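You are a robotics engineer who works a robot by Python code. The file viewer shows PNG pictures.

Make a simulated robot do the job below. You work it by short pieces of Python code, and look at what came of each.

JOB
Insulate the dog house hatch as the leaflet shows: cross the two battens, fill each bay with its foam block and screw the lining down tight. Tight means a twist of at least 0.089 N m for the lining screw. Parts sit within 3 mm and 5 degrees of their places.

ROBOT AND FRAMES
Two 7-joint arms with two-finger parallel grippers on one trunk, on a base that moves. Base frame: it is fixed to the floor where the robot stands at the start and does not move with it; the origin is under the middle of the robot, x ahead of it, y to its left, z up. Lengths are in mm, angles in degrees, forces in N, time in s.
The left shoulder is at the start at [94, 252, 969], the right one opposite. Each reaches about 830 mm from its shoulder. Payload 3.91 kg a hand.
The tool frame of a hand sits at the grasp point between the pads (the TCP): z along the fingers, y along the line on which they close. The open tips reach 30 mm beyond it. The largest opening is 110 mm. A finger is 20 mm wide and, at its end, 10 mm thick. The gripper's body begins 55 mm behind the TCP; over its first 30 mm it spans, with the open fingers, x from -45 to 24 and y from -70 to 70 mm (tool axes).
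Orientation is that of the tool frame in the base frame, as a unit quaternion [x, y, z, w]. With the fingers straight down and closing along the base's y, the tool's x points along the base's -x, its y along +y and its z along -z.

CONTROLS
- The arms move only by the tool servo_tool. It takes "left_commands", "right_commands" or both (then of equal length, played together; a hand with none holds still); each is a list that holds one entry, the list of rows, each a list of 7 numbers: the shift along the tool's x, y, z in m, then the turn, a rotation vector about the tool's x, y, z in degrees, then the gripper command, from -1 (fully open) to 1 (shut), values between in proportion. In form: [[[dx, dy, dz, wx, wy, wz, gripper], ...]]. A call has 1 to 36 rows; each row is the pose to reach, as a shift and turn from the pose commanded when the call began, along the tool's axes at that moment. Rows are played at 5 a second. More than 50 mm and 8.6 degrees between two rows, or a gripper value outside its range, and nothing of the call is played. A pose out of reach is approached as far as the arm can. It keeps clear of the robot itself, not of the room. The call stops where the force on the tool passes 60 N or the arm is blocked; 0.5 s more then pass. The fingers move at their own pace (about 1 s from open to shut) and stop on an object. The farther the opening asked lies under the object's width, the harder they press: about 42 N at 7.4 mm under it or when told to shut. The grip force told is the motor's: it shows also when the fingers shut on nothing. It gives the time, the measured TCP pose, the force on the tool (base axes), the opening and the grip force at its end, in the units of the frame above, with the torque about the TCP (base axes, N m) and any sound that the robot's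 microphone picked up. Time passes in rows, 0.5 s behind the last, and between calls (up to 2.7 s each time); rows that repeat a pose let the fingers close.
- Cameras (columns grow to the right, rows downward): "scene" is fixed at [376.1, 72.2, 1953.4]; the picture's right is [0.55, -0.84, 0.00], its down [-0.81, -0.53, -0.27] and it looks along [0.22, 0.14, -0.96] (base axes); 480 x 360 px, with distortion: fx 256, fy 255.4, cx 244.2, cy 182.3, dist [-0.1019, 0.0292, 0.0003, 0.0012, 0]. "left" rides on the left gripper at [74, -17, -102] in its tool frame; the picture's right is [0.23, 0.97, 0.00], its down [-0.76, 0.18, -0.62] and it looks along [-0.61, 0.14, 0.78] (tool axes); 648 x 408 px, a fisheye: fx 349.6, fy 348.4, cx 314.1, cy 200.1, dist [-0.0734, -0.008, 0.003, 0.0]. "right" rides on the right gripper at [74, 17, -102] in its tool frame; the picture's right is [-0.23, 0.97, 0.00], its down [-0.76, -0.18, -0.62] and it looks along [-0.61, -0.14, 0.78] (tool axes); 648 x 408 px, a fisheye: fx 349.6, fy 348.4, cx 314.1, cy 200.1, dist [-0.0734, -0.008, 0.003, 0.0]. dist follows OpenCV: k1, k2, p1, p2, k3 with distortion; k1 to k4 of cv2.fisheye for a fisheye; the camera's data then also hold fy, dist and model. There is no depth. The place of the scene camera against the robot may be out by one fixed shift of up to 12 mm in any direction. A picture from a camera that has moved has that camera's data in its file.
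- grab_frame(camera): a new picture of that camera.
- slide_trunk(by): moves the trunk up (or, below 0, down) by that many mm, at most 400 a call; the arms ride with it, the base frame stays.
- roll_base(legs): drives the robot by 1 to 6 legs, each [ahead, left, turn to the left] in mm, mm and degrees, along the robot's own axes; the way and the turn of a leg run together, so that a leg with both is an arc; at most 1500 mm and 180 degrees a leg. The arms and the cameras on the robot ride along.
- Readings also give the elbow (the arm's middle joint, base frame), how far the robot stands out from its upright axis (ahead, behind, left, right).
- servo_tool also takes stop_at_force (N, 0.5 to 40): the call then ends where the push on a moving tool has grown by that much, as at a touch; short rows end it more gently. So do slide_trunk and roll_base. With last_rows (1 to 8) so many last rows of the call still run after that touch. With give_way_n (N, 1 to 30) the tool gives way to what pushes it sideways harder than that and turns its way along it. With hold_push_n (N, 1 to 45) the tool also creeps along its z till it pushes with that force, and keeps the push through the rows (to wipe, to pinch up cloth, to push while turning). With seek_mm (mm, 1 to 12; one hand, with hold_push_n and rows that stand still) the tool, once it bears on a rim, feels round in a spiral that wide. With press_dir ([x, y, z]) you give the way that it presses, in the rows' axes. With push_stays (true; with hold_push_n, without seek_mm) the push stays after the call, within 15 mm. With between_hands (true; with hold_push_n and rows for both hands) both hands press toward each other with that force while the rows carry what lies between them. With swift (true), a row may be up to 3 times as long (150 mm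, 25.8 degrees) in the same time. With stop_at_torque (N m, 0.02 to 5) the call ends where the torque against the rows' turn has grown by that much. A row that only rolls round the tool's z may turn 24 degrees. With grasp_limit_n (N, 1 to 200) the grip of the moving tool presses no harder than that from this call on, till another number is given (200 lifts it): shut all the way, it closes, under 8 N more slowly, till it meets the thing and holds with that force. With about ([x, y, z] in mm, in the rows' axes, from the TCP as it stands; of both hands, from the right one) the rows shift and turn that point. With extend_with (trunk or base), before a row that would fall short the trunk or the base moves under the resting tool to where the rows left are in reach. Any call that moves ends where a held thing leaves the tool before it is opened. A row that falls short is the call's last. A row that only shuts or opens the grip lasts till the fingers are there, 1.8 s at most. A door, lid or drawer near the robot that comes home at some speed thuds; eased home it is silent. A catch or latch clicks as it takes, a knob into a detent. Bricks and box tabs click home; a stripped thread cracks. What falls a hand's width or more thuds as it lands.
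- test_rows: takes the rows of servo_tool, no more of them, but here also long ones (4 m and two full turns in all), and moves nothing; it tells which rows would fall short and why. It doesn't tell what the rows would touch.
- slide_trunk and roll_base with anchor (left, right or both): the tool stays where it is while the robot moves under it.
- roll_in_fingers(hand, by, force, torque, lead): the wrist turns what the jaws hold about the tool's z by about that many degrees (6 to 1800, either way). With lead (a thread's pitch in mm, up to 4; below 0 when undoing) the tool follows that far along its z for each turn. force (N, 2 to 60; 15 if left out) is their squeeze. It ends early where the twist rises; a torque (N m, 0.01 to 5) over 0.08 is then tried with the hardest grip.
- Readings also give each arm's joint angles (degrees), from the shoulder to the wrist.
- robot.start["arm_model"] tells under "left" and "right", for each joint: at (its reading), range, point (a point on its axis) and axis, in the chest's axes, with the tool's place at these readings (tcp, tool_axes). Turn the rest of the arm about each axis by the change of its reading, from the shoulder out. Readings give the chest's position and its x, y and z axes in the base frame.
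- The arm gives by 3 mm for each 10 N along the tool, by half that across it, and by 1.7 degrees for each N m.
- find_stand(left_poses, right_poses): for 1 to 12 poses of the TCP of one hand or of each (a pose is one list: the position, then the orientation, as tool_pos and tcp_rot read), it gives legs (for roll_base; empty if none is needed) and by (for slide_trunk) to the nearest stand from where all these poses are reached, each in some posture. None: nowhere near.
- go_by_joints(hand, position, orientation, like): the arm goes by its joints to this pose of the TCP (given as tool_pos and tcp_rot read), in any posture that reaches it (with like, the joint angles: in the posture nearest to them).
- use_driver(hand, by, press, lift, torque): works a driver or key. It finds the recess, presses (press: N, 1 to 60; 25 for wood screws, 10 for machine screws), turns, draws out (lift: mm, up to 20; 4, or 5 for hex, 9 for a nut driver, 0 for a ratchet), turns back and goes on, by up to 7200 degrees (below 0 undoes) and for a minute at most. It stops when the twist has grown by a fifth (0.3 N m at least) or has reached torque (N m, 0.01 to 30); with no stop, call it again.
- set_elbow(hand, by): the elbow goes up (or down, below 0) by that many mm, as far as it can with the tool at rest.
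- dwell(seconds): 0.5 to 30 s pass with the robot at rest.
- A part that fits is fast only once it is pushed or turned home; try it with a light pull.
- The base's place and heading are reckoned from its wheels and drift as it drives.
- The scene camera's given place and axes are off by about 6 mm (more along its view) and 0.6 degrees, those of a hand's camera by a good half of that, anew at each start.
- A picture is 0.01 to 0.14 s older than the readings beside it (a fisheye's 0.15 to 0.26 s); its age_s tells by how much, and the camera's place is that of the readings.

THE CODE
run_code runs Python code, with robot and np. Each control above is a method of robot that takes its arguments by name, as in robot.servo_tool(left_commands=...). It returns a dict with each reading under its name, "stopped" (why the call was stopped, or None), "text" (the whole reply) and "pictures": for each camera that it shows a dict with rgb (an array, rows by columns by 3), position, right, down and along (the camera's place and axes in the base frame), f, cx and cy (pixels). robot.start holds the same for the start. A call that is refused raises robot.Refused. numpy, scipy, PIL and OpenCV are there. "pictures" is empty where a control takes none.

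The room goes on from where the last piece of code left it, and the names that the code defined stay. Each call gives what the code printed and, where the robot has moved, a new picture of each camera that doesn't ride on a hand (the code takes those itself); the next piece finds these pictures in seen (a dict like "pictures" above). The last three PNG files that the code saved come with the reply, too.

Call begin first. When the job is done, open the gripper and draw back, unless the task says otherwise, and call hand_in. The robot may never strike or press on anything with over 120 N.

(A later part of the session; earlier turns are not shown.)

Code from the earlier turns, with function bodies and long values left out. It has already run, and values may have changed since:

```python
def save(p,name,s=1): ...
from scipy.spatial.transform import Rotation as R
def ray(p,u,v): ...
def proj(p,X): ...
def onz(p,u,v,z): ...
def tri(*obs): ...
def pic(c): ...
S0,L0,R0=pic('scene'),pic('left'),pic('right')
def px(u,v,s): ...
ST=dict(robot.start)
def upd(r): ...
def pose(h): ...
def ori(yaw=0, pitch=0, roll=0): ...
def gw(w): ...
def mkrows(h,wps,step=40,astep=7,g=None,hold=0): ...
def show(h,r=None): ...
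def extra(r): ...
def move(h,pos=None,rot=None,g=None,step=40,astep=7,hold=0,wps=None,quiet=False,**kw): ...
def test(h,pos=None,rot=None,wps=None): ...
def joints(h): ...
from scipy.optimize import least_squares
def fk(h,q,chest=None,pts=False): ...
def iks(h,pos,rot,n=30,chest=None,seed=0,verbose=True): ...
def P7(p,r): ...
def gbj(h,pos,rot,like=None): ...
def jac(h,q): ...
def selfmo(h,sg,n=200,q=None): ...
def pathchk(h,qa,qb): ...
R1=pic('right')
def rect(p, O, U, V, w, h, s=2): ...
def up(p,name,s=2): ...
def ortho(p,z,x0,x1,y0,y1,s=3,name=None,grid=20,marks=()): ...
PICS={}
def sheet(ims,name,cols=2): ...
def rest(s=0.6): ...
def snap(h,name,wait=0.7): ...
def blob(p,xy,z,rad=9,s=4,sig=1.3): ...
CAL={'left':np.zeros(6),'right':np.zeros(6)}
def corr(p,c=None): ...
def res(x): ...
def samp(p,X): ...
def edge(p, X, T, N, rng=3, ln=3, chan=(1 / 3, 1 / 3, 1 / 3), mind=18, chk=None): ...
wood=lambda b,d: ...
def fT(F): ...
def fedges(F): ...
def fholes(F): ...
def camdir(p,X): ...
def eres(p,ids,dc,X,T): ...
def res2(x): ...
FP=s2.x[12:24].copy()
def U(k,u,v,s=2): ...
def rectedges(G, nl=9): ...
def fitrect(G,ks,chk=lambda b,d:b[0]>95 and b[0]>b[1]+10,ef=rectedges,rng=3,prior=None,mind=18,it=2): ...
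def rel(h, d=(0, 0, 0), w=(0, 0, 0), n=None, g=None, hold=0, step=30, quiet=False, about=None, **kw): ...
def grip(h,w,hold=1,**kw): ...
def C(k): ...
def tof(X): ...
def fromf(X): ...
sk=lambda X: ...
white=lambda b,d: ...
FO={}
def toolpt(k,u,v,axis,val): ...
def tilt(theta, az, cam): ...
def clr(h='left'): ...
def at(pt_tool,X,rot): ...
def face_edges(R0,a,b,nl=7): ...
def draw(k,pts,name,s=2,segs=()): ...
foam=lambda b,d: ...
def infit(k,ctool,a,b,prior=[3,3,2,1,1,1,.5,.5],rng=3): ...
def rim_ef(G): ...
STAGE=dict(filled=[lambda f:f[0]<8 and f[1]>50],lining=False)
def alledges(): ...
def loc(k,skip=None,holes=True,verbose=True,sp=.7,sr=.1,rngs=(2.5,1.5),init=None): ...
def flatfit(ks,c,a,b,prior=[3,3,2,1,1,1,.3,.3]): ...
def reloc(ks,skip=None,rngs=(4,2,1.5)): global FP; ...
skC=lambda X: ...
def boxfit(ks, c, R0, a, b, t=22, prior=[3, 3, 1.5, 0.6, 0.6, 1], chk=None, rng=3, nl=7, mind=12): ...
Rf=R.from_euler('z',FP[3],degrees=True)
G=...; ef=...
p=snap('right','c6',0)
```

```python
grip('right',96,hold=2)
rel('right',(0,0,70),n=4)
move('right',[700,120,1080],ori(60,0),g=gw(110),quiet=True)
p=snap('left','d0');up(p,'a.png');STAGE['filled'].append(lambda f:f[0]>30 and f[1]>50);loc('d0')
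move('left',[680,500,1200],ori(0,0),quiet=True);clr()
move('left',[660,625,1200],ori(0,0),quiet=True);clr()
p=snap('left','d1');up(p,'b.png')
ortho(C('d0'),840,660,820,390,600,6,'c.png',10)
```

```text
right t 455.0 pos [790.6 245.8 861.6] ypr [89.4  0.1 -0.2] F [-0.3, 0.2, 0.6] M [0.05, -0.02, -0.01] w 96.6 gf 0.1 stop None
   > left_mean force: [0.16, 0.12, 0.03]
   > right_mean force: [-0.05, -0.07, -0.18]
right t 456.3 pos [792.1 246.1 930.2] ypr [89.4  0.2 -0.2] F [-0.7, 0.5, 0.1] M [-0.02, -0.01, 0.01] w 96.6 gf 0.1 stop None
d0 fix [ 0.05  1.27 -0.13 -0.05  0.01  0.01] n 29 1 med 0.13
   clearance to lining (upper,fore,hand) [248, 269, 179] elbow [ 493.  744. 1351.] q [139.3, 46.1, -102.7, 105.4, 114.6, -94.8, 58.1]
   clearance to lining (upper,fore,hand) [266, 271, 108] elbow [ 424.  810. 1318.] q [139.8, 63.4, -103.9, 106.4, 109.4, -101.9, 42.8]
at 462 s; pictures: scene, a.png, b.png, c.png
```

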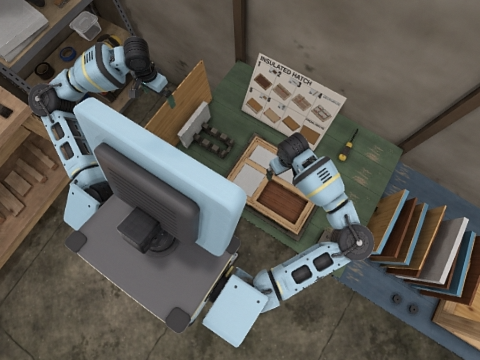

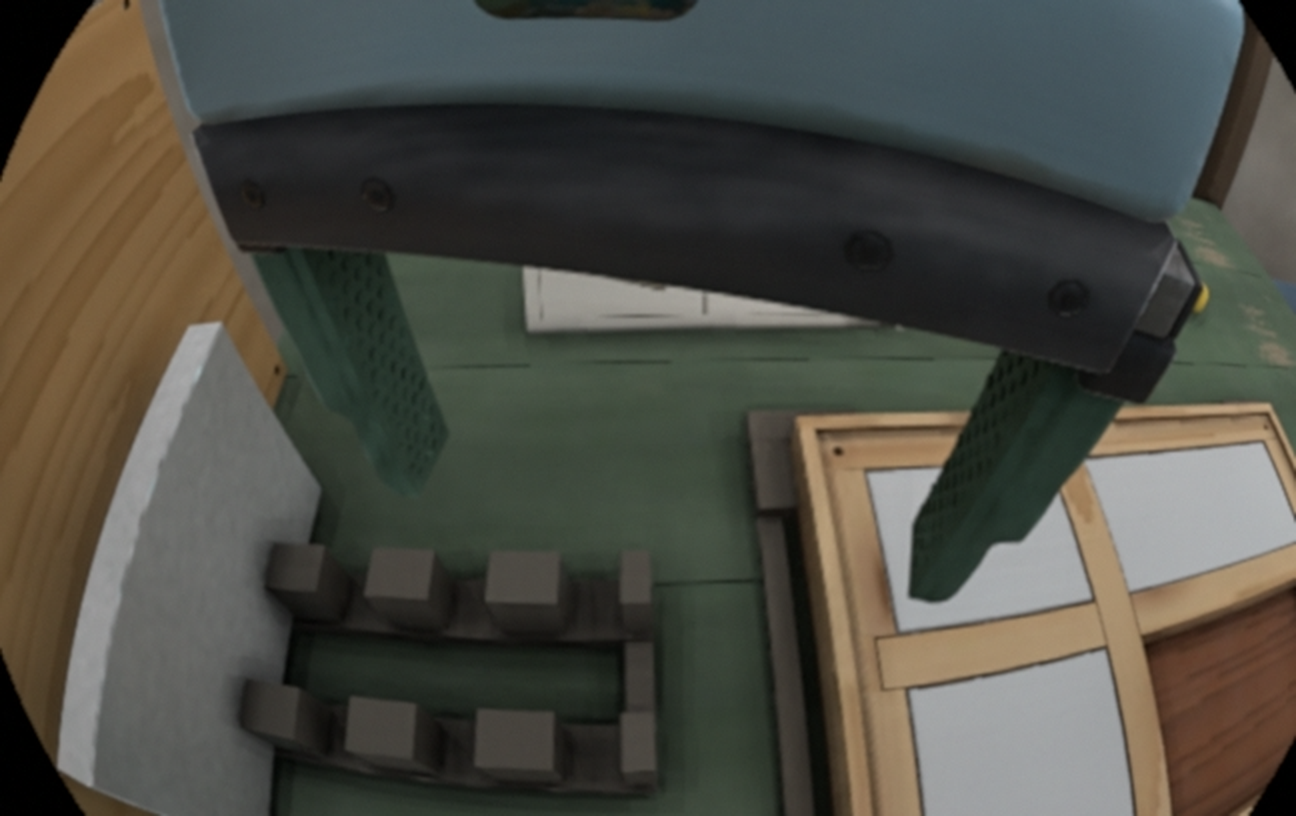

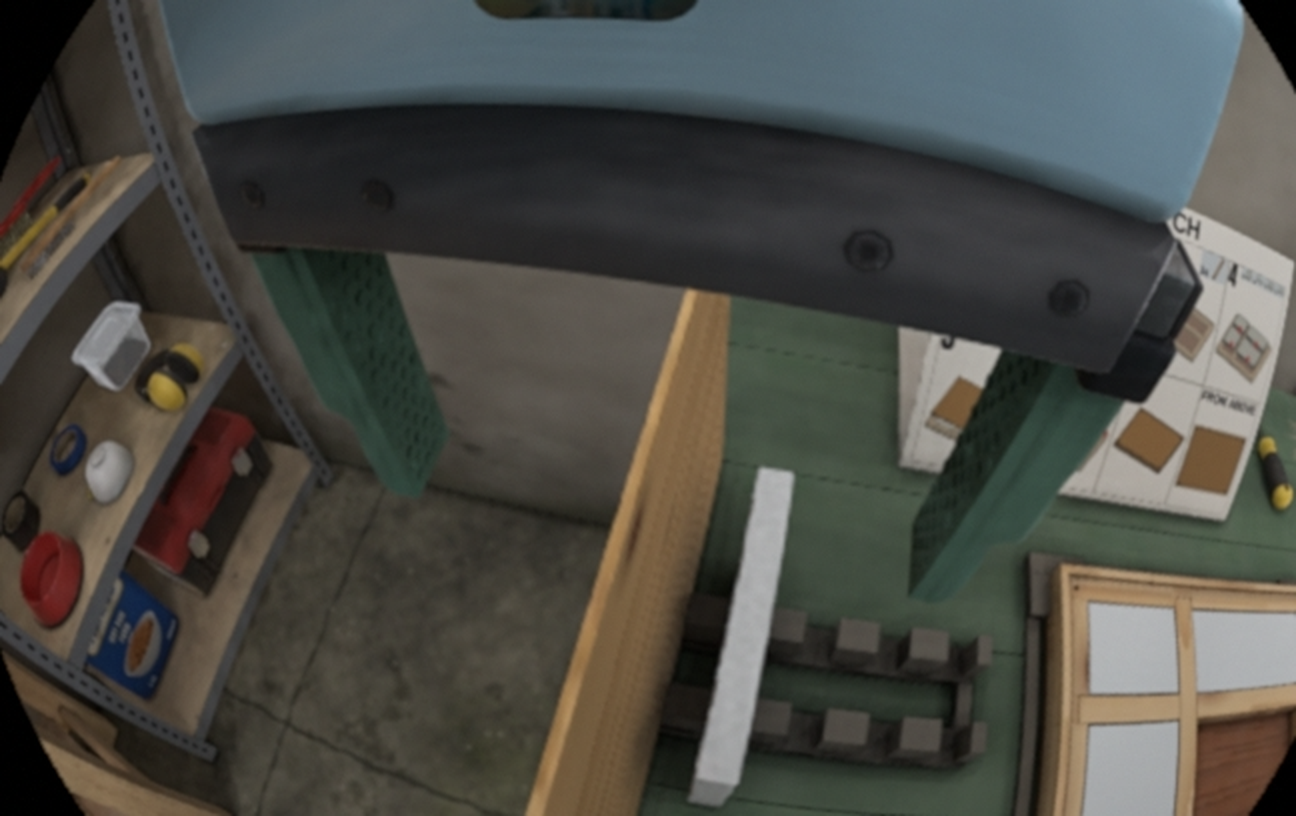

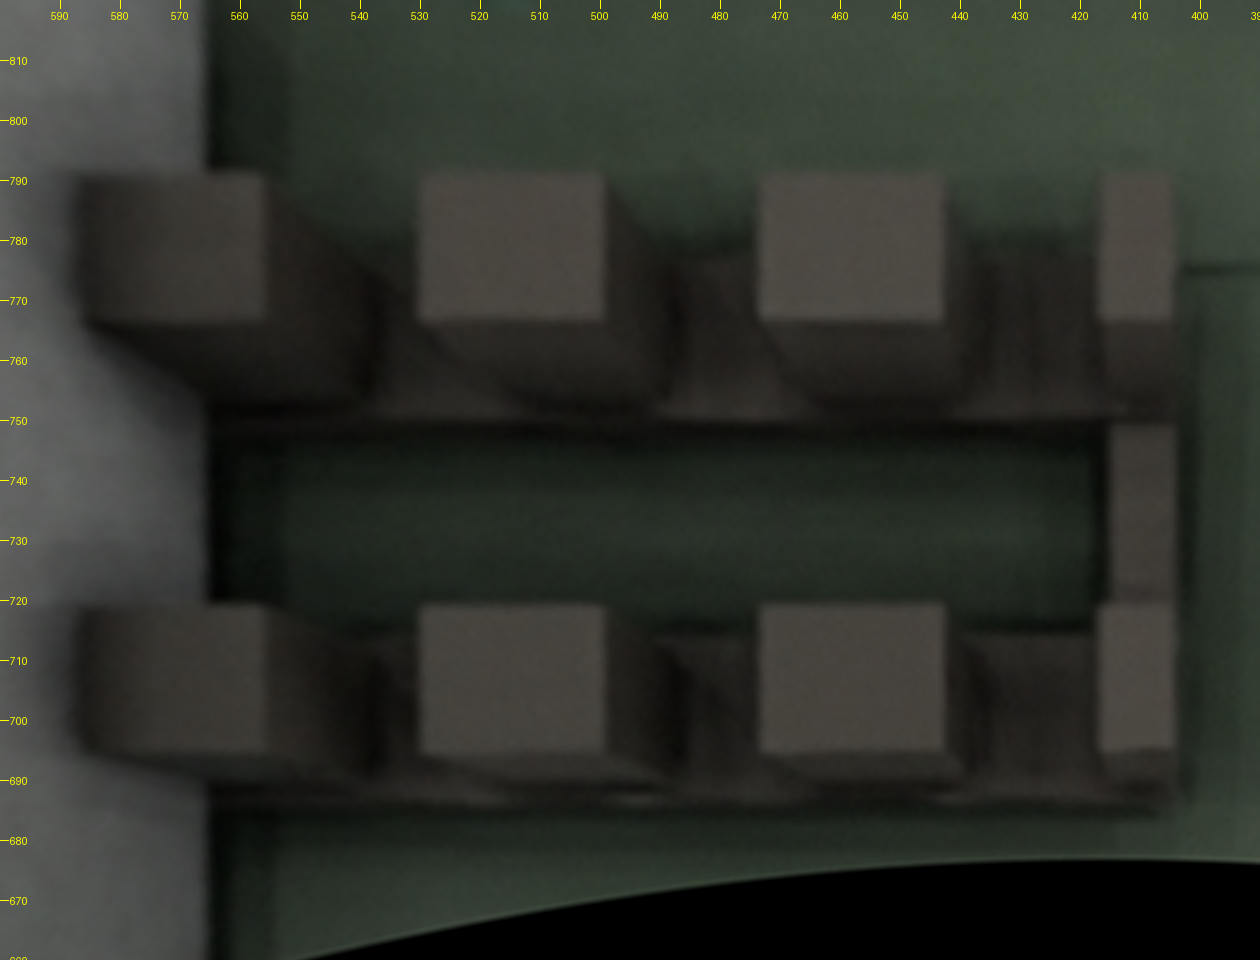

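```python
loc('d1')
for u,v in[(686,291),(700,291),(619,500),(634,500),(527,812),(546,812)]: print(onz(*U('d1',u,v),1092).round(1))
G=fitrect(FO['D'],['d0','d1'],chk=foam,rng=2.5,mind=15,prior=[20,20,1,20,.3,.3])
ortho(C('d1'),1092,590,800,620,680,6,'a.png',10)
RD=R.from_euler('x',4,degrees=True)*ori(0.15,0);print(RD.apply([0,0,1]))
move('left',[720,560,1200],RD,g=gw(50),grasp_limit_n=200,hold=3);clr()
r=upd(robot.set_elbow(hand='left',by=60));clr()
```

```text
d1 fix [-0.07 -0.22 -0.07  0.07 -0.    0.01] n 31 1 med 0.08
[ 821.2  650.9 1092. ]
[ 822.7  644.7 1092. ]
[ 707.5  651.3 1092. ]
[ 708.7  646.2 1092. ]
[ 592.5  650.4 1092. ]
[ 594.3  644.9 1092. ]
fit [739.99 593.19 939.05   0.11 100.81  11.53] n {'d0': 24, 'd1': 24} med 0.136
[ 0.    0.07 -1.  ]
left t 463.9 pos [ 720.4  559.2 1198.8] ypr [0.2 0.2 4.2] F [-0.1, 0.6, 0.7] M [-0.01, 0.02, 0.03] w 49.8 gf 0.0 stop None
   > left_mean force: [0.64, -0.12, 0.09]
   > right_mean force: [0.06, 0.05, -0.09]
   > left joints allow a turn about the tool's z of: [220.0, -130.0]
   clearance to lining (upper,fore,hand) [247, 266, 135] elbow [ 493.  751. 1342.] q [135.3, 47.3, -103.3, 95.5, 107.5, -99.9, 46.8]
   clearance to lining (upper,fore,hand) [283, 302, 133] elbow [ 471.  726. 1406.] q [151.5, 41.1, -128.9, 95.3, 119.4, -86.1, 40.8]
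at 465 s; pictures: scene, a.png
```

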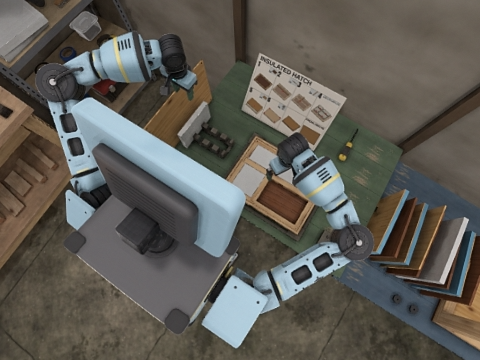

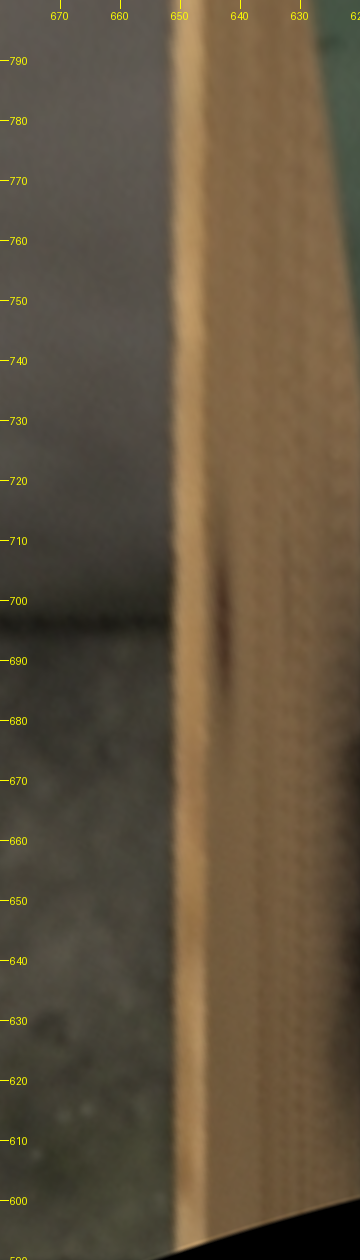

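```python
tipD=np.array([740,586.5,919.]);zD=RD.apply([0,0,1])
move('left',tipD-zD*(30+200),RD,step=20);clr()
move('left',tipD-zD*(30+110),RD,step=12,stop_at_force=3);c=clr()
assert not ST['stopped'] and c[1]>100
move('left',tipD-zD*(30+40),RD,step=8,stop_at_force=3);c=clr()
p=snap('left','d2');up(p,'a.png');show('left')
```

```text
left t 466.3 pos [ 739.6  571.  1148.2] ypr [ 0.6 -0.1  3.9] F [-0.5, 0.3, 0.2] M [-0.01, 0.0, 0.01] w 49.8 gf 0.1 stop None
   > left joints allow a turn about the tool's z of: [210.0, -130.0]
   clearance to lining (upper,fore,hand) [259, 255, 91] elbow [ 490.  737. 1366.] q [142.4, 43.8, -124.0, 94.1, 112.5, -85.0, 41.7]
left t 470.4 pos [ 739.7  575.9 1058.8] ypr [ 0. -0.  4.] F [0.3, 0.6, -0.4] M [0.0, 0.03, 0.02] w 49.8 gf 0.0 stop None
   > left joints allow a turn about the tool's z of: [210.0, -130.0]
   clearance to lining (upper,fore,hand) [231, 173, 67] elbow [ 503.  749. 1319.] q [129.6, 46.4, -121.9, 96.7, 102.9, -78.1, 44.2]
left t 473.6 pos [741.5 581.7 989.2] ypr [ 0.  -0.1  4. ] F [0.3, -0.6, 0.3] M [0.02, -0.03, 0.02] w 49.8 gf 0.1 stop None
   > left joints allow a turn about the tool's z of: [210.0, -130.0]
   clearance to lining (upper,fore,hand) [208, 111, 62] elbow [ 514.  747. 1289.] q [122.3, 45.8, -124.4, 95.6, 98.1, -70.7, 44.9]
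left t 474.3 pos [741.5 581.7 989.5] ypr [ 0. -0.  4.] F [0.6, 0.4, -0.5] M [0.01, 0.03, -0.01] w 49.8 gf 0.0 stop None
at 474 s; pictures: scene, a.png
```

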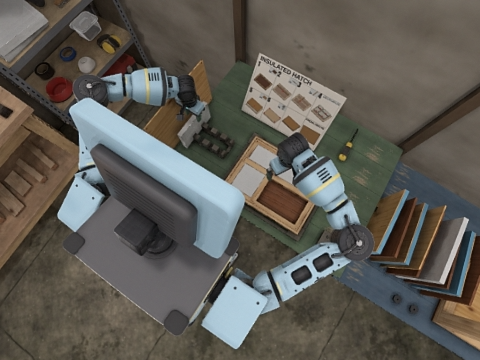

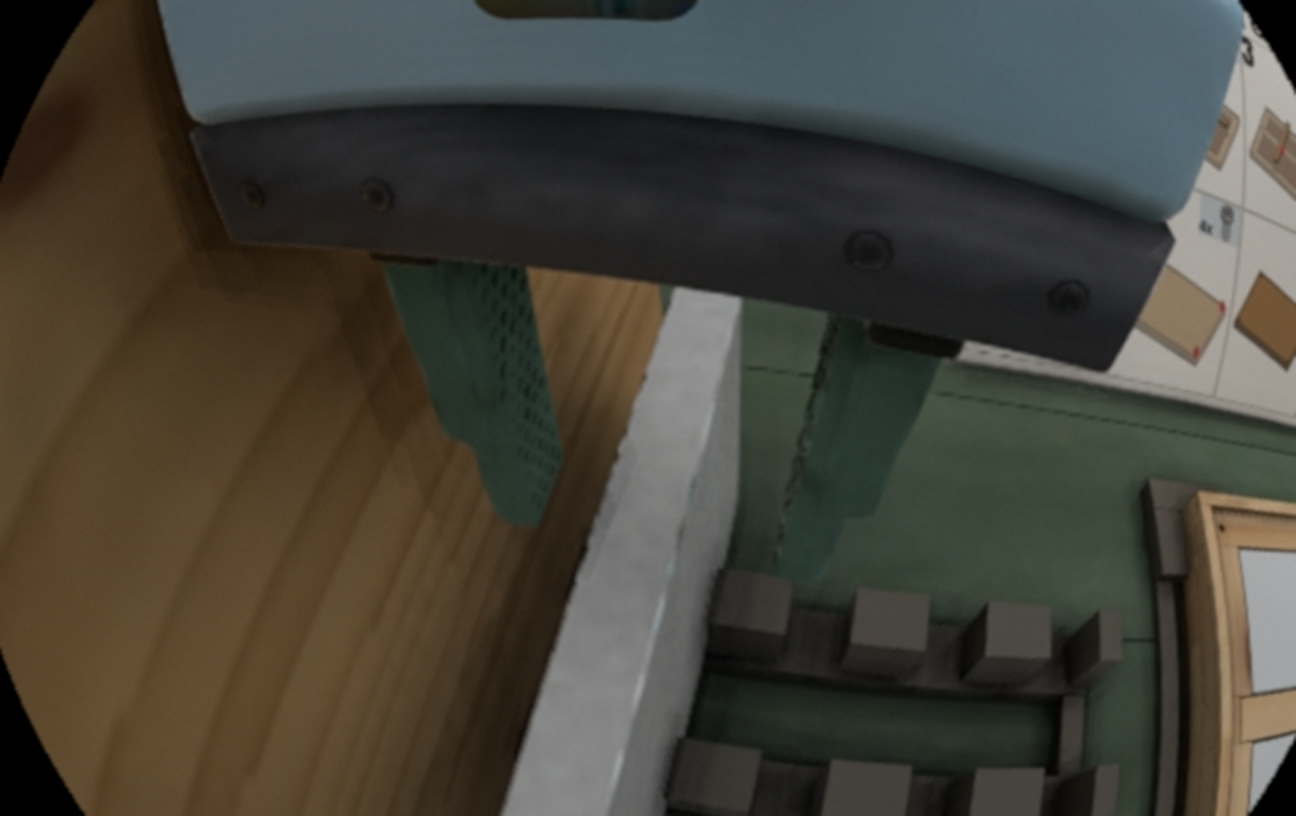

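```python
rel('left',zD*40+[-1,0,0],n=10,stop_at_force=3);clr()
assert not ST['stopped']
grip('left',0,hold=3,grasp_limit_n=15)
p=snap('left','d3');up(p,'a.png');show('left');print(ST['left_mean force'])
rel('left',-zD*50,n=10,stop_at_force=4);clr()
p=snap('left','d4');up(p,'b.png');show('left')
```

```text
left t 476.8 pos [740.5 586.4 949.1] ypr [ 0. -0.  4.] F [0.0, -0.2, 0.6] M [0.0, 0.02, -0.01] w 49.8 gf 0.1 stop None
   clearance to lining (upper,fore,hand) [189, 79, 60] elbow [ 519.  747. 1264.] q [116.9, 46.1, -123.1, 94.6, 94.2, -68.1, 45.7]
left t 479.6 pos [740.1 584.4 949.1] ypr [ 0.1 -0.1  4.1] F [0.2, 2.9, 3.0] M [0.0, 0.04, -0.03] w 22.1 gf 12.3 stop None
   > left_mean force: [0.07, 1.25, 0.83]
   > right_mean force: [-0.17, 0.02, 0.08]
left t 480.2 pos [740.1 584.4 949.1] ypr [ 0.1 -0.1  4.1] F [-0.3, 4.4, 1.9] M [0.01, 0.08, -0.04] w 22.1 gf 12.4 stop None
[0.44, 3.82, 2.55]
left t 481.2 pos [739.9 584.5 949.2] ypr [ 0.1 -0.1  4.1] F [0.8, 2.7, 0.3] M [0.01, -0.01, -0.01] w 22.1 gf 12.1 stop stopped in row 2 (left hand): the force on the tool changed by as much as was asked; the commanded pose now lies on the row's line, as far along as the tool got
   > stopped in row 2 (left hand): the force on the tool changed by as much as was asked; the commanded pose now lies on the row's line, as far along as the tool got
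   clearance to lining (upper,fore,hand) [190, 79, 58] elbow [ 519.  748. 1264.] q [116.9, 46.2, -122.9, 94.7, 93.8, -68.4, 45.9]
left t 481.9 pos [739.9 584.5 949.2] ypr [0.1 0.  4.1] F [0.4, 2.9, 0.2] M [0.01, -0.02, -0.02] w 22.1 gf 12.0 stop None
at 482 s; pictures: scene, a.png, b.png
```

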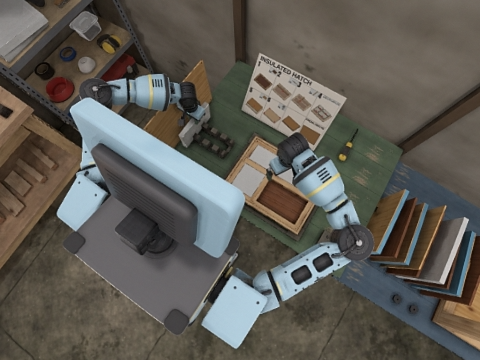

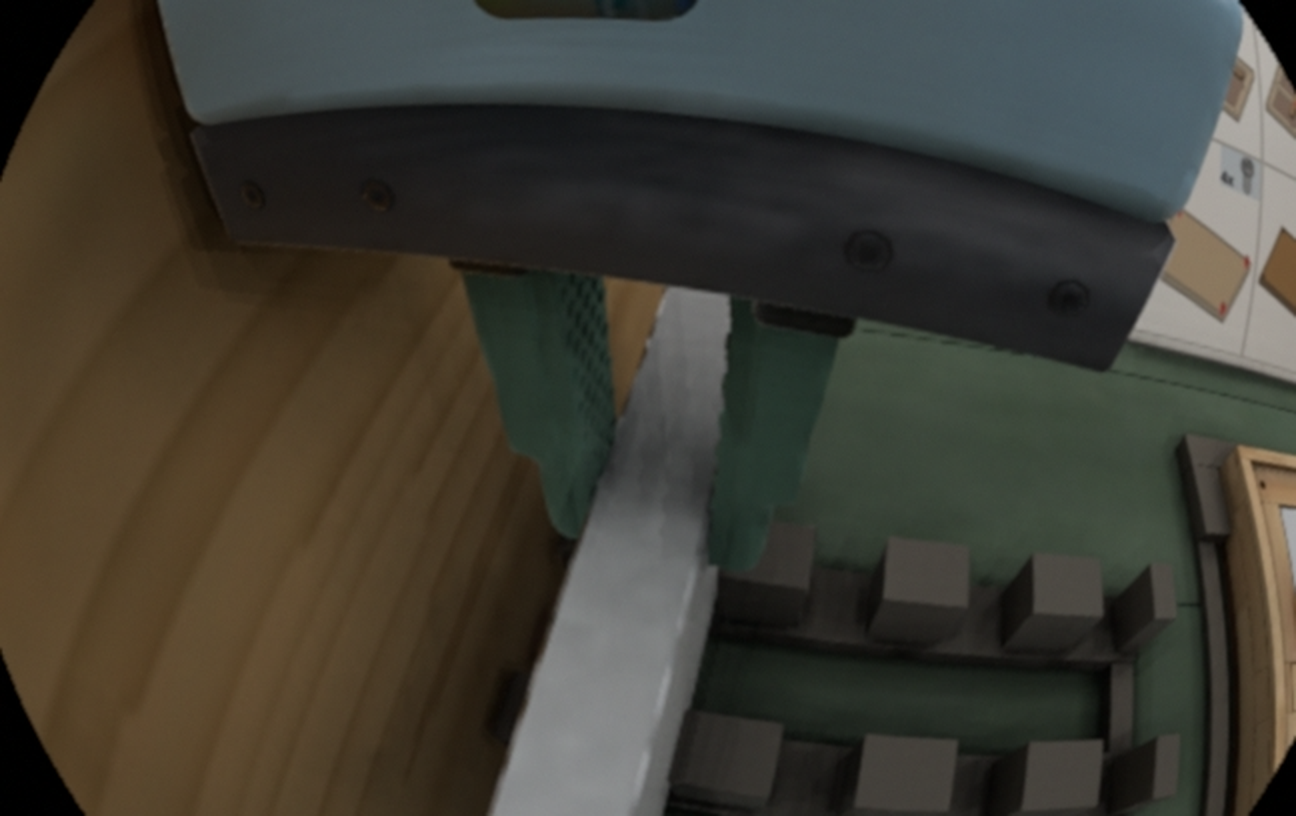

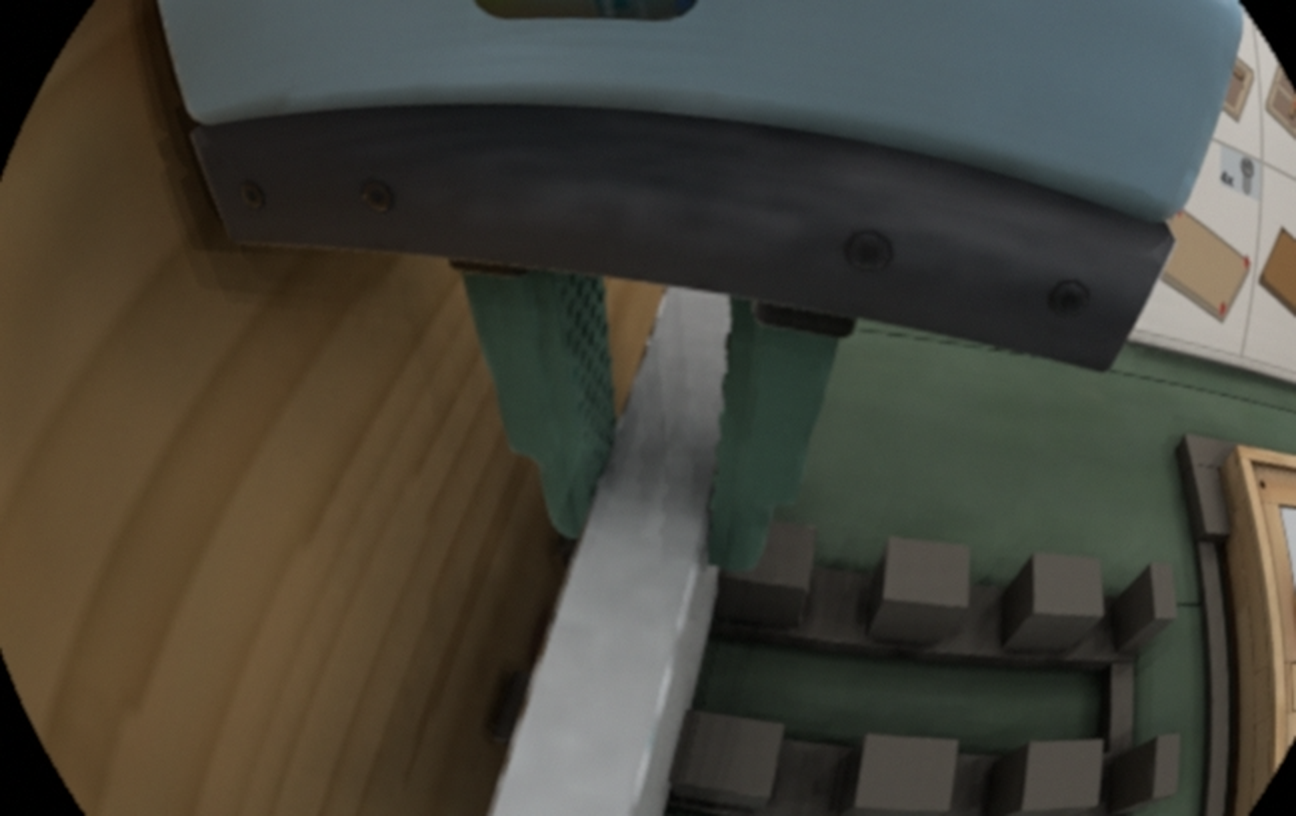

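```python
rel('left',(0,1.5,0),hold=2);print(ST['left_mean force'])
rel('left',-zD*50,n=16,stop_at_force=6);clr()
p=snap('left','d4');up(p,'b.png');show('left')
```

```text
left t 482.5 pos [739.9 584.8 949.2] ypr [ 0.1 -0.1  4. ] F [-0.9, 1.7, -0.2] M [-0.02, 0.01, 0.02] w 22.1 gf 12.6 stop None
   > left_mean force: [-0.26, 1.29, 0.16]
   > right_mean force: [-0.01, -0.52, 0.04]
[-0.26, 1.29, 0.16]
left t 483.5 pos [740.3 585.3 952.1] ypr [0.1 0.1 3.9] F [0.0, 1.0, 4.1] M [-0.03, -0.01, 0.01] w 22.1 gf 12.2 stop stopped in row 3 (left hand): the force on the tool changed by as much as was asked; the commanded pose now lies on the row's line, as far along as the tool got
   > stopped in row 3 (left hand): the force on the tool changed by as much as was asked; the commanded pose now lies on the row's line, as far along as the tool got
   clearance to lining (upper,fore,hand) [190, 80, 58] elbow [ 518.  748. 1264.] q [116.9, 46.4, -122.5, 94.6, 93.8, -68.6, 45.7]
left t 484.2 pos [740.3 585.1 951.9] ypr [0.1 0.1 4. ] F [-0.4, 2.7, 3.6] M [0.01, -0.02, 0.03] w 22.1 gf 12.1 stop None
at 484 s; pictures: scene, b.png
```

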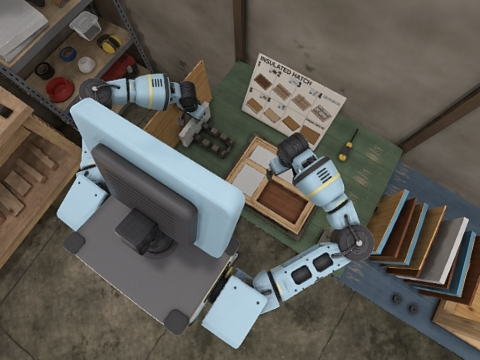

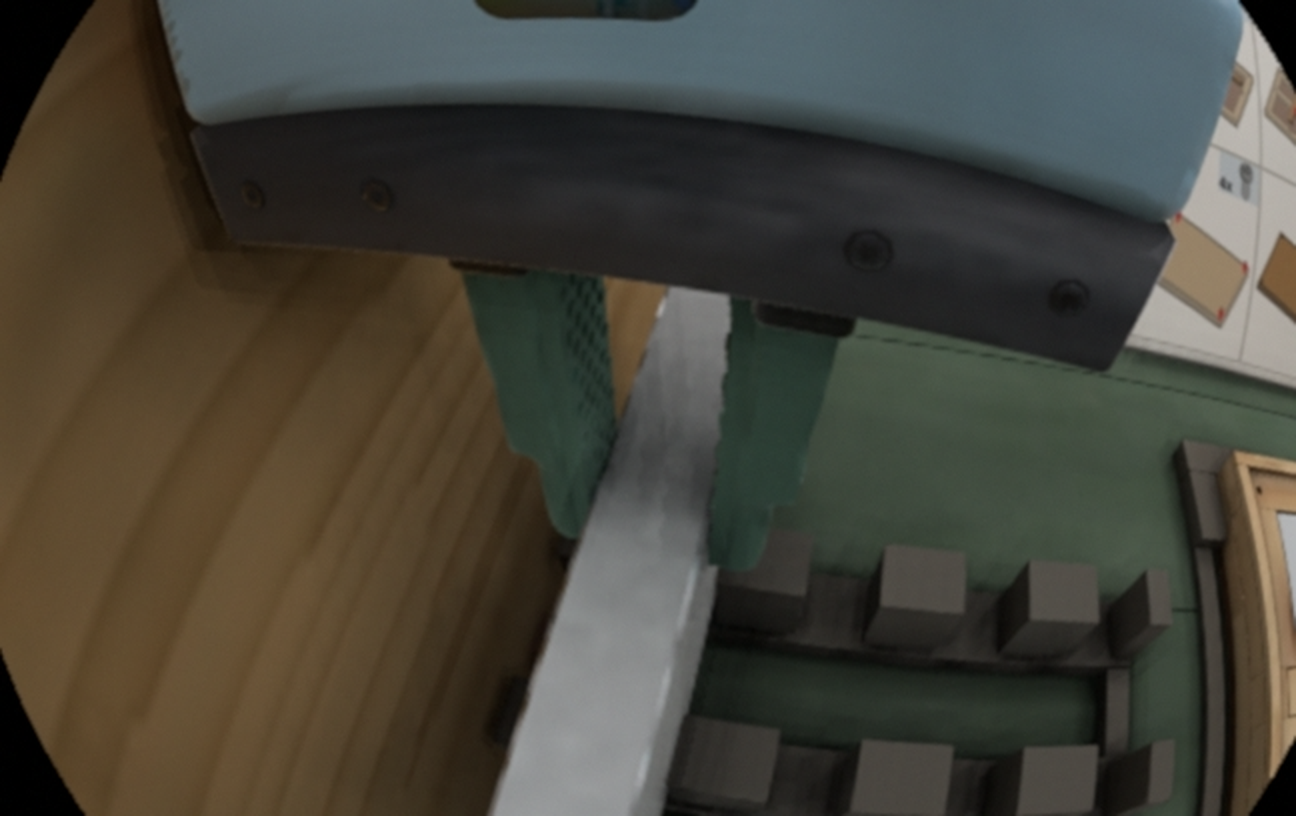

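```python
rel('left',(0,0.4,0.8),w=(-0.9,0,0),about=[740,594,840],n=3,hold=2);print(ST['left_mean force'])
zD=pose('left')[1].apply([0,0,1])
rel('left',-zD*45,n=22,stop_at_force=7);clr()
p=snap('left','d4');up(p,'b.png');show('left')
```

```text
left t 485.3 pos [739.4 587.5 952. ] ypr [0.1 0.5 3. ] F [-0.1, 0.2, 0.4] M [-0.01, -0.01, -0.01] w 22.1 gf 12.5 stop None
   > left_mean force: [-0.24, -0.12, -0.13]
   > right_mean force: [-0.25, -0.24, -0.09]
[-0.24, -0.12, -0.13]
left t 490.1 pos [739.5 585.6 996. ] ypr [0.1 0.5 3. ] F [0.3, -0.9, -1.0] M [-0.03, 0.0, 0.02] w 22.1 gf 12.4 stop None
   clearance to lining (upper,fore,hand) [206, 113, 59] elbow [ 507.  757. 1279.] q [120.7, 48.6, -119.8, 96.7, 96.3, -73.3, 44.8]
left t 490.8 pos [739.6 585.7 995.8] ypr [0.2 0.5 3. ] F [0.1, 0.9, -0.9] M [0.03, -0.01, 0.04] w 22.1 gf 12.1 stop None
at 491 s; pictures: scene, b.png
```

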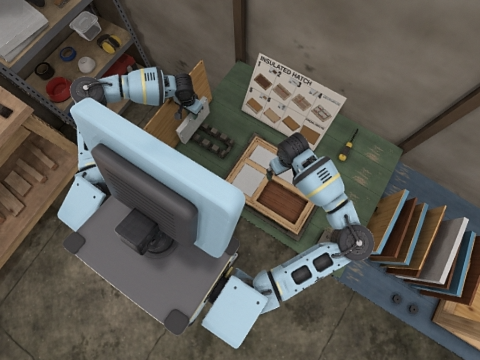

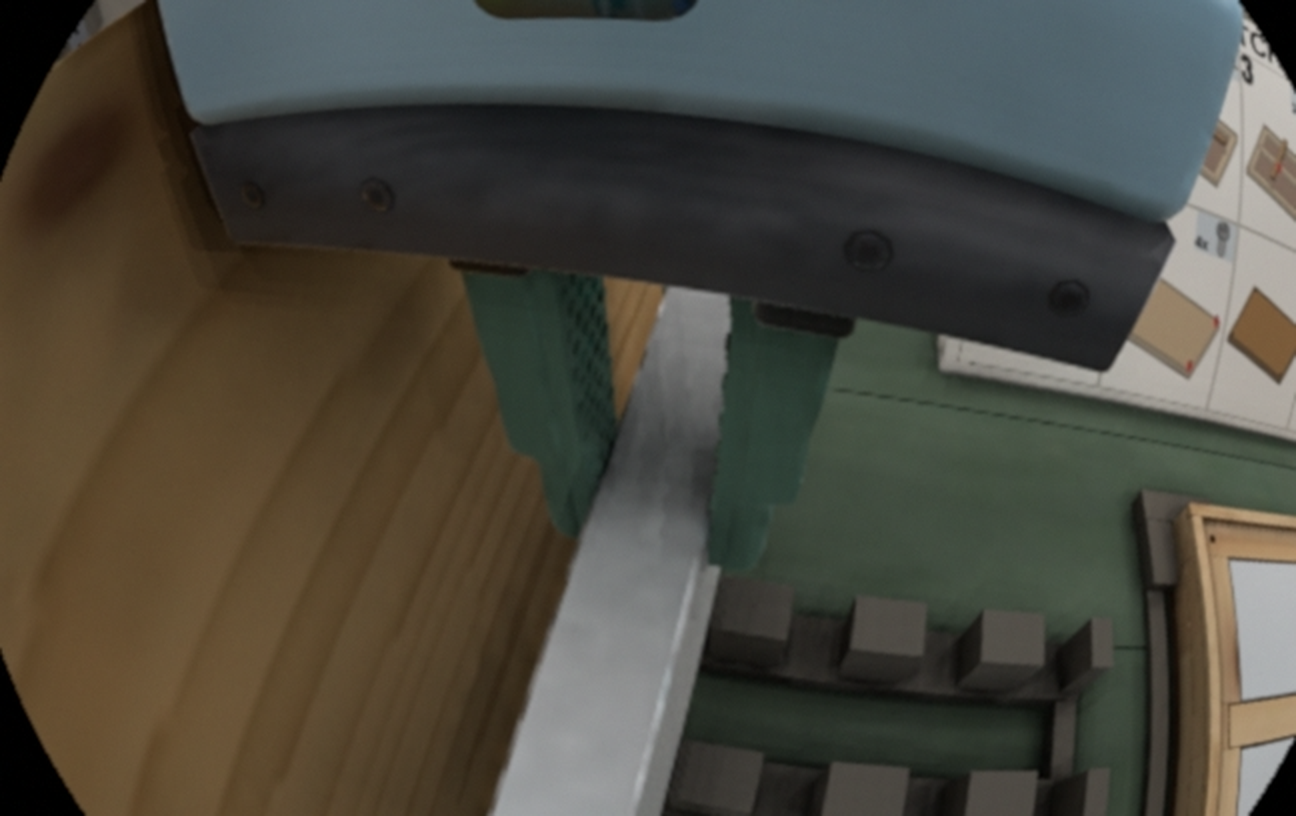

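```python
rel('left',(0,-40,50),n=6,stop_at_force=5);clr()
move('left',[700,450,1140],ori(0,0),step=25,quiet=True);clr()
print('panels',tri((S0,*px(1326,849,3)),(R1,*px(187,458,2))),tri((S0,*px(1138,757,3)),(R1,*px(407,346,2))),tri((S0,*px(1385,890,3)),(R1,*px(143,450,2))),tri((S0,*px(1260,808,3)),(R1,*px(285,392,2))))
joints('right')
r=upd(robot.roll_base(legs=[[-35,-250,0]]));show('left');joints('right');clr();extra(r)
```

```text
left t 493.7 pos [ 740.1  545.4 1045.9] ypr [0.1 0.2 3.1] F [0.1, 0.8, -0.7] M [-0.02, -0.02, 0.0] w 22.1 gf 12.1 stop None
   clearance to lining (upper,fore,hand) [215, 169, 99] elbow [ 518.  738. 1304.] q [125.7, 44.4, -117.5, 97.9, 100.8, -77.9, 49.0]
   clearance to lining (upper,fore,hand) [245, 256, 199] elbow [ 525.  703. 1357.] q [133.6, 37.0, -110.6, 102.7, 112.1, -83.1, 60.2]
panels (array([ 667.4, -592.5, 1016.6]), [2.2, 2.2]) (array([ 664.2, -377.9,  928.6]), [2.7, 2.7]) (array([ 678.6, -713.4,  968.7]), [3.7, 3.7]) (array([ 722.9, -592.5,  850.4]), [11.4, 11.4])
right [108.2, 35.9, -87.1, 103.6, 93.8, -94.7, 7.4] elbow [560.4, -149.5, 1246.5] chest [252.9, 273.0, 1234.9] trunk [-481.0, 33.0] base [246.6, 270.8, -0.2]
left t 498.6 pos [ 668.2  198.  1140.9] ypr [ 0.1 -0.1 -0.1] F [-0.1, -0.5, 0.4] M [-0.02, -0.02, -0.01] w 22.1 gf 12.3 stop None
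right [108.2, 35.9, -87.1, 103.6, 93.8, -94.7, 7.4] elbow [527.1, -400.8, 1246.6] chest [220.3, 21.3, 1233.4] trunk [-482.0, 32.0] base [208.8, 23.0, 0.2]
   clearance to lining (upper,fore,hand) [330, 330, 447] elbow [ 492.  452. 1356.] q [133.7, 37.1, -110.7, 103.1, 111.8, -82.9, 60.5]
at 499 s; pictures: scene
```

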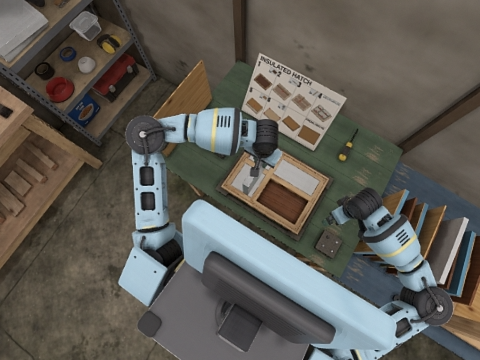

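```python
ED=np.array([0,-11,138.5])
move('left',[680,100,1060],ori(-89.8,0),astep=5,quiet=True);clr()
r=upd(robot.set_elbow(hand='left',by=-60));clr()
for th,z in[(70,50),(50,35),(35,20)]:
    ro=tilt(th,0.2,1);move('left',at(ED,fromf([-6,-68.5,z]),ro),ro,astep=4,step=20);clr()
move('right',[740,-60,1020],ori(100,0),quiet=True);joints('right')
p=snap('right','d5');up(p,'a.png');p=snap('left','d6',0)
move('right',[780,10,1000],ori(150,0),quiet=True);joints('right')
p=snap('right','d7');up(p,'b.png')
skD=lambda X:tof(X)[0]<20 and -215<tof(X)[1]<60
reloc(['d5','d7'],skip=skD)
```

```text
clearance to lining (upper,fore,hand) [335, 335, 543] elbow [ 550.  376. 1296.] q [118.3, 22.9, -104.4, 95.9, 101.8, -80.1, -19.5]
   clearance to lining (upper,fore,hand) [299, 299, 543] elbow [ 554.  383. 1241.] q [106.7, 24.3, -89.4, 96.0, 91.9, -91.2, -18.1]
left t 505.2 pos [ 673.1   62.4 1012.6] ypr [-89.7  -0.   19.8] F [-0.4, 0.3, 0.3] M [0.02, -0.01, 0.01] w 22.1 gf 12.3 stop None
   > left joints allow a turn about the tool's z of: [170.0, -190.0]
   clearance to lining (upper,fore,hand) [308, 308, 582] elbow [ 561.  365. 1223.] q [104.2, 20.9, -96.0, 107.5, 67.9, -83.6, -0.9]
left t 506.7 pos [629.   61.  978.8] ypr [-89.6  -0.   40.4] F [-0.2, 0.4, -0.4] M [-0.01, 0.0, 0.05] w 22.1 gf 12.0 stop None
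   > left joints allow a turn about the tool's z of: [180.0, -230.0]
   clearance to lining (upper,fore,hand) [309, 309, 583] elbow [ 561.  354. 1201.] q [101.0, 18.8, -107.1, 123.1, 38.6, -90.4, 21.1]
left t 508.0 pos [604.   61.4 939.7] ypr [-90.2  -0.2  55.2] F [-0.3, -0.4, -0.1] M [0.0, 0.0, -0.04] w 22.1 gf 11.7 stop None
   > left joints allow a turn about the tool's z of: [120.0, -220.0]
   clearance to lining (upper,fore,hand) [325, 325, 582] elbow [ 560.  326. 1159.] q [94.7, 13.6, -118.8, 125.2, 15.8, -100.8, 31.8]
right [101.7, 19.1, -89.2, 79.7, 87.3, -89.6, -39.6] elbow [566.0, -311.0, 1213.5] chest [218.5, 21.7, 1235.0] trunk [-482.0, 32.0] base [208.8, 23.0, 0.2]
right [100.6, 3.1, -89.9, 56.0, 86.9, -87.5, -97.2] elbow [573.0, -218.7, 1206.5] chest [220.6, 21.3, 1233.9] trunk [-482.0, 32.0] base [208.8, 23.0, 0.2]
frame [718.16 128.82 830.5   -0.07] shift [ 1.78 -1.6   0.06 -0.19] n [23, 23] med 0.07
[[ 0.18 -0.59 -0.23  0.09  0.02  0.01]
 [-0.79  0.14  0.09 -0.04 -0.03 -0.01]]
at 513 s; pictures: scene, a.png, b.png
```

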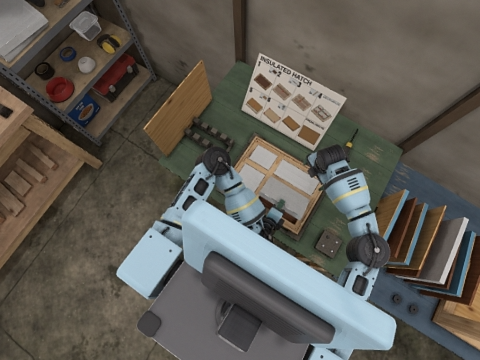

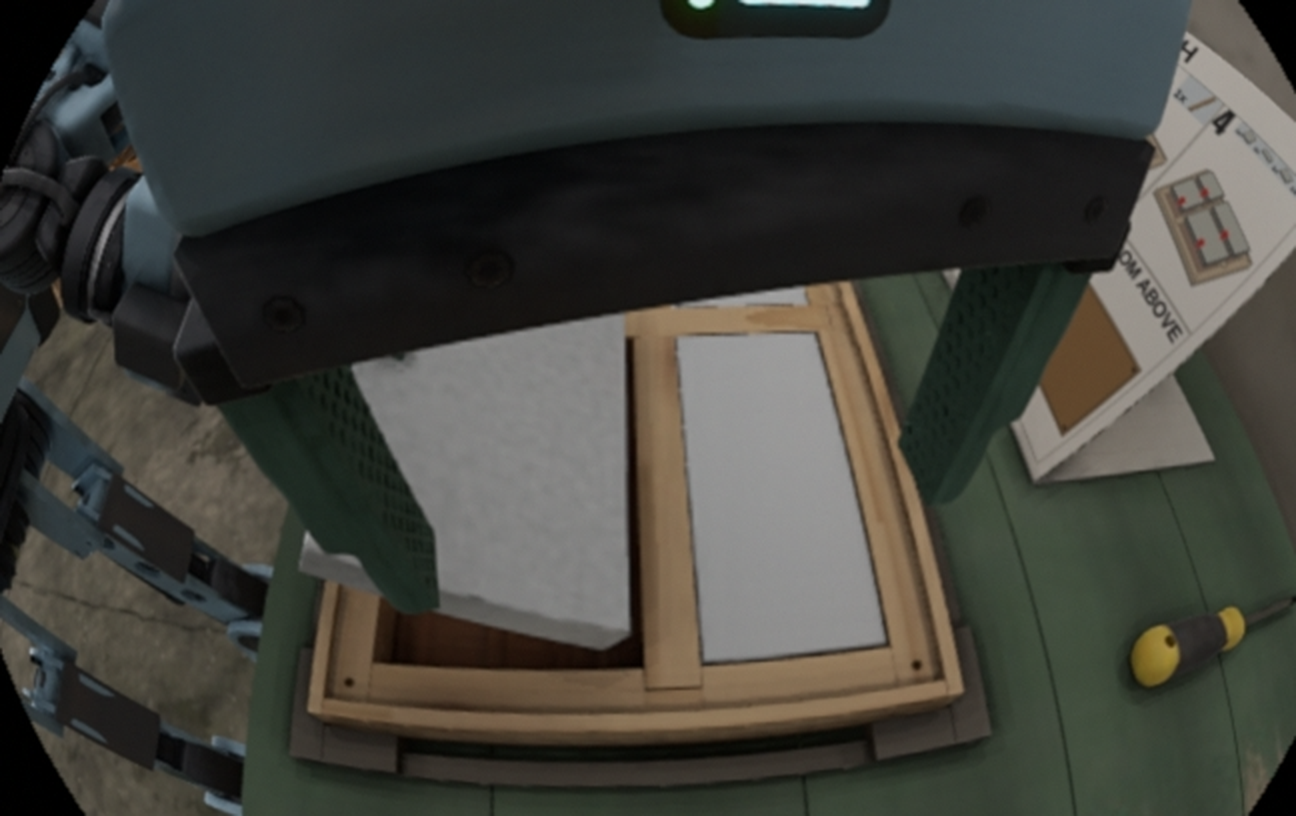

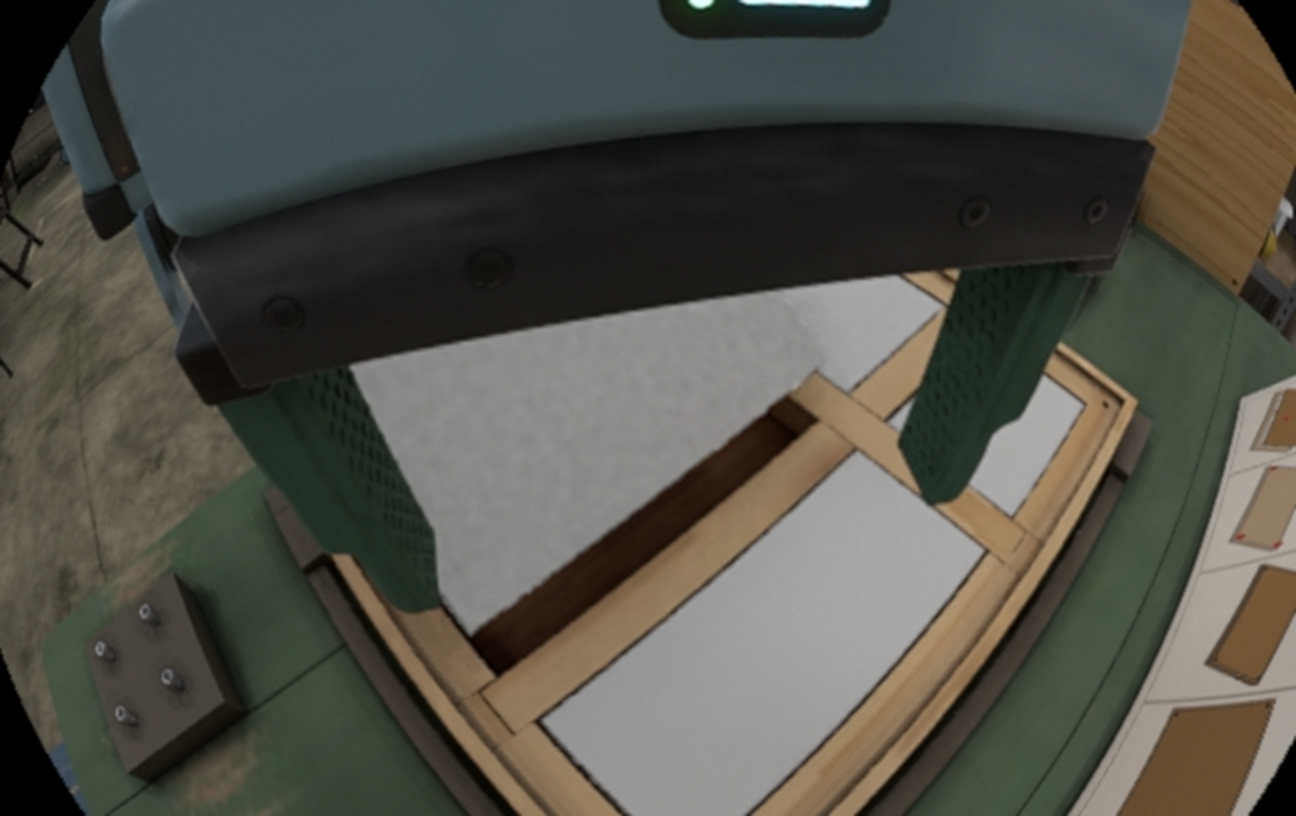

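```python
rel('left',(2,-1,-14),w=(0,0,0.1),n=3)
move('right',[775,-25,970],ori(175,0),quiet=True);joints('right')
p=snap('right','d7');up(p,'b.png')
move('right',[730,-20,1020],ori(100,0),quiet=True)
p=snap('right','d5');up(p,'a.png');show('left')
for k in('d5','d7'): loc(k,skip=skD)
tp,tr=pose('left');Rf=R.from_euler('z',FP[3],degrees=True)*R.from_euler('y',35,degrees=True)
G,ef=boxfit(['d5','d7'],tp+tr.apply([0,11,75.5]),Rf,63,100.5,prior=[3,3,2,1,1,1],rng=4)
r_=R.from_rotvec(np.radians(G[3:6]))*Rf
for sy in(1,-1): print('far top',tof(G[:3]+r_.apply([63,sy*100.5,0])),'near top',tof(G[:3]+r_.apply([-63,sy*100.5,0])))
draw('d7',ef(G,C('d7')['position'])[0],'b.png');draw('d5',ef(G,C('d5')['position'])[0],'a.png')
```

```text
left t 513.8 pos [606.   60.9 924.6] ypr [-90.1  -0.2  55.1] F [0.8, 0.1, -1.0] M [0.02, 0.01, 0.0] w 22.1 gf 12.4 stop None
right [99.1, 9.6, -92.3, 63.7, 85.9, -84.3, -120.5] elbow [577.2, -256.3, 1190.3] chest [220.9, 21.2, 1232.8] trunk [-482.0, 32.0] base [208.8, 22.9, 0.2]
left t 519.0 pos [605.8  60.8 924.7] ypr [-90.1  -0.1  55. ] F [0.0, 0.3, -0.4] M [-0.04, 0.01, -0.02] w 22.1 gf 12.6 stop None
d5 fix [-0.18  0.16 -0.49  0.03 -0.09  0.07] n 20 2 med 0.06
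d7 fix [-0.07 -0.44 -1.32  0.09  0.    0.08] n 34 2 med 0.1
box centre [-45.7  -68.47  60.75] rot [ 0.15 -0.4  -0.19] n {'d5': 15, 'd7': 9} med 0.13
far top [ 6.49 31.95 25.24] near top [-97.23  32.1   96.79]
far top [   5.83 -169.05   24.71] near top [ -97.89 -168.9    96.26]
at 519 s; pictures: scene, b.png, a.png
```

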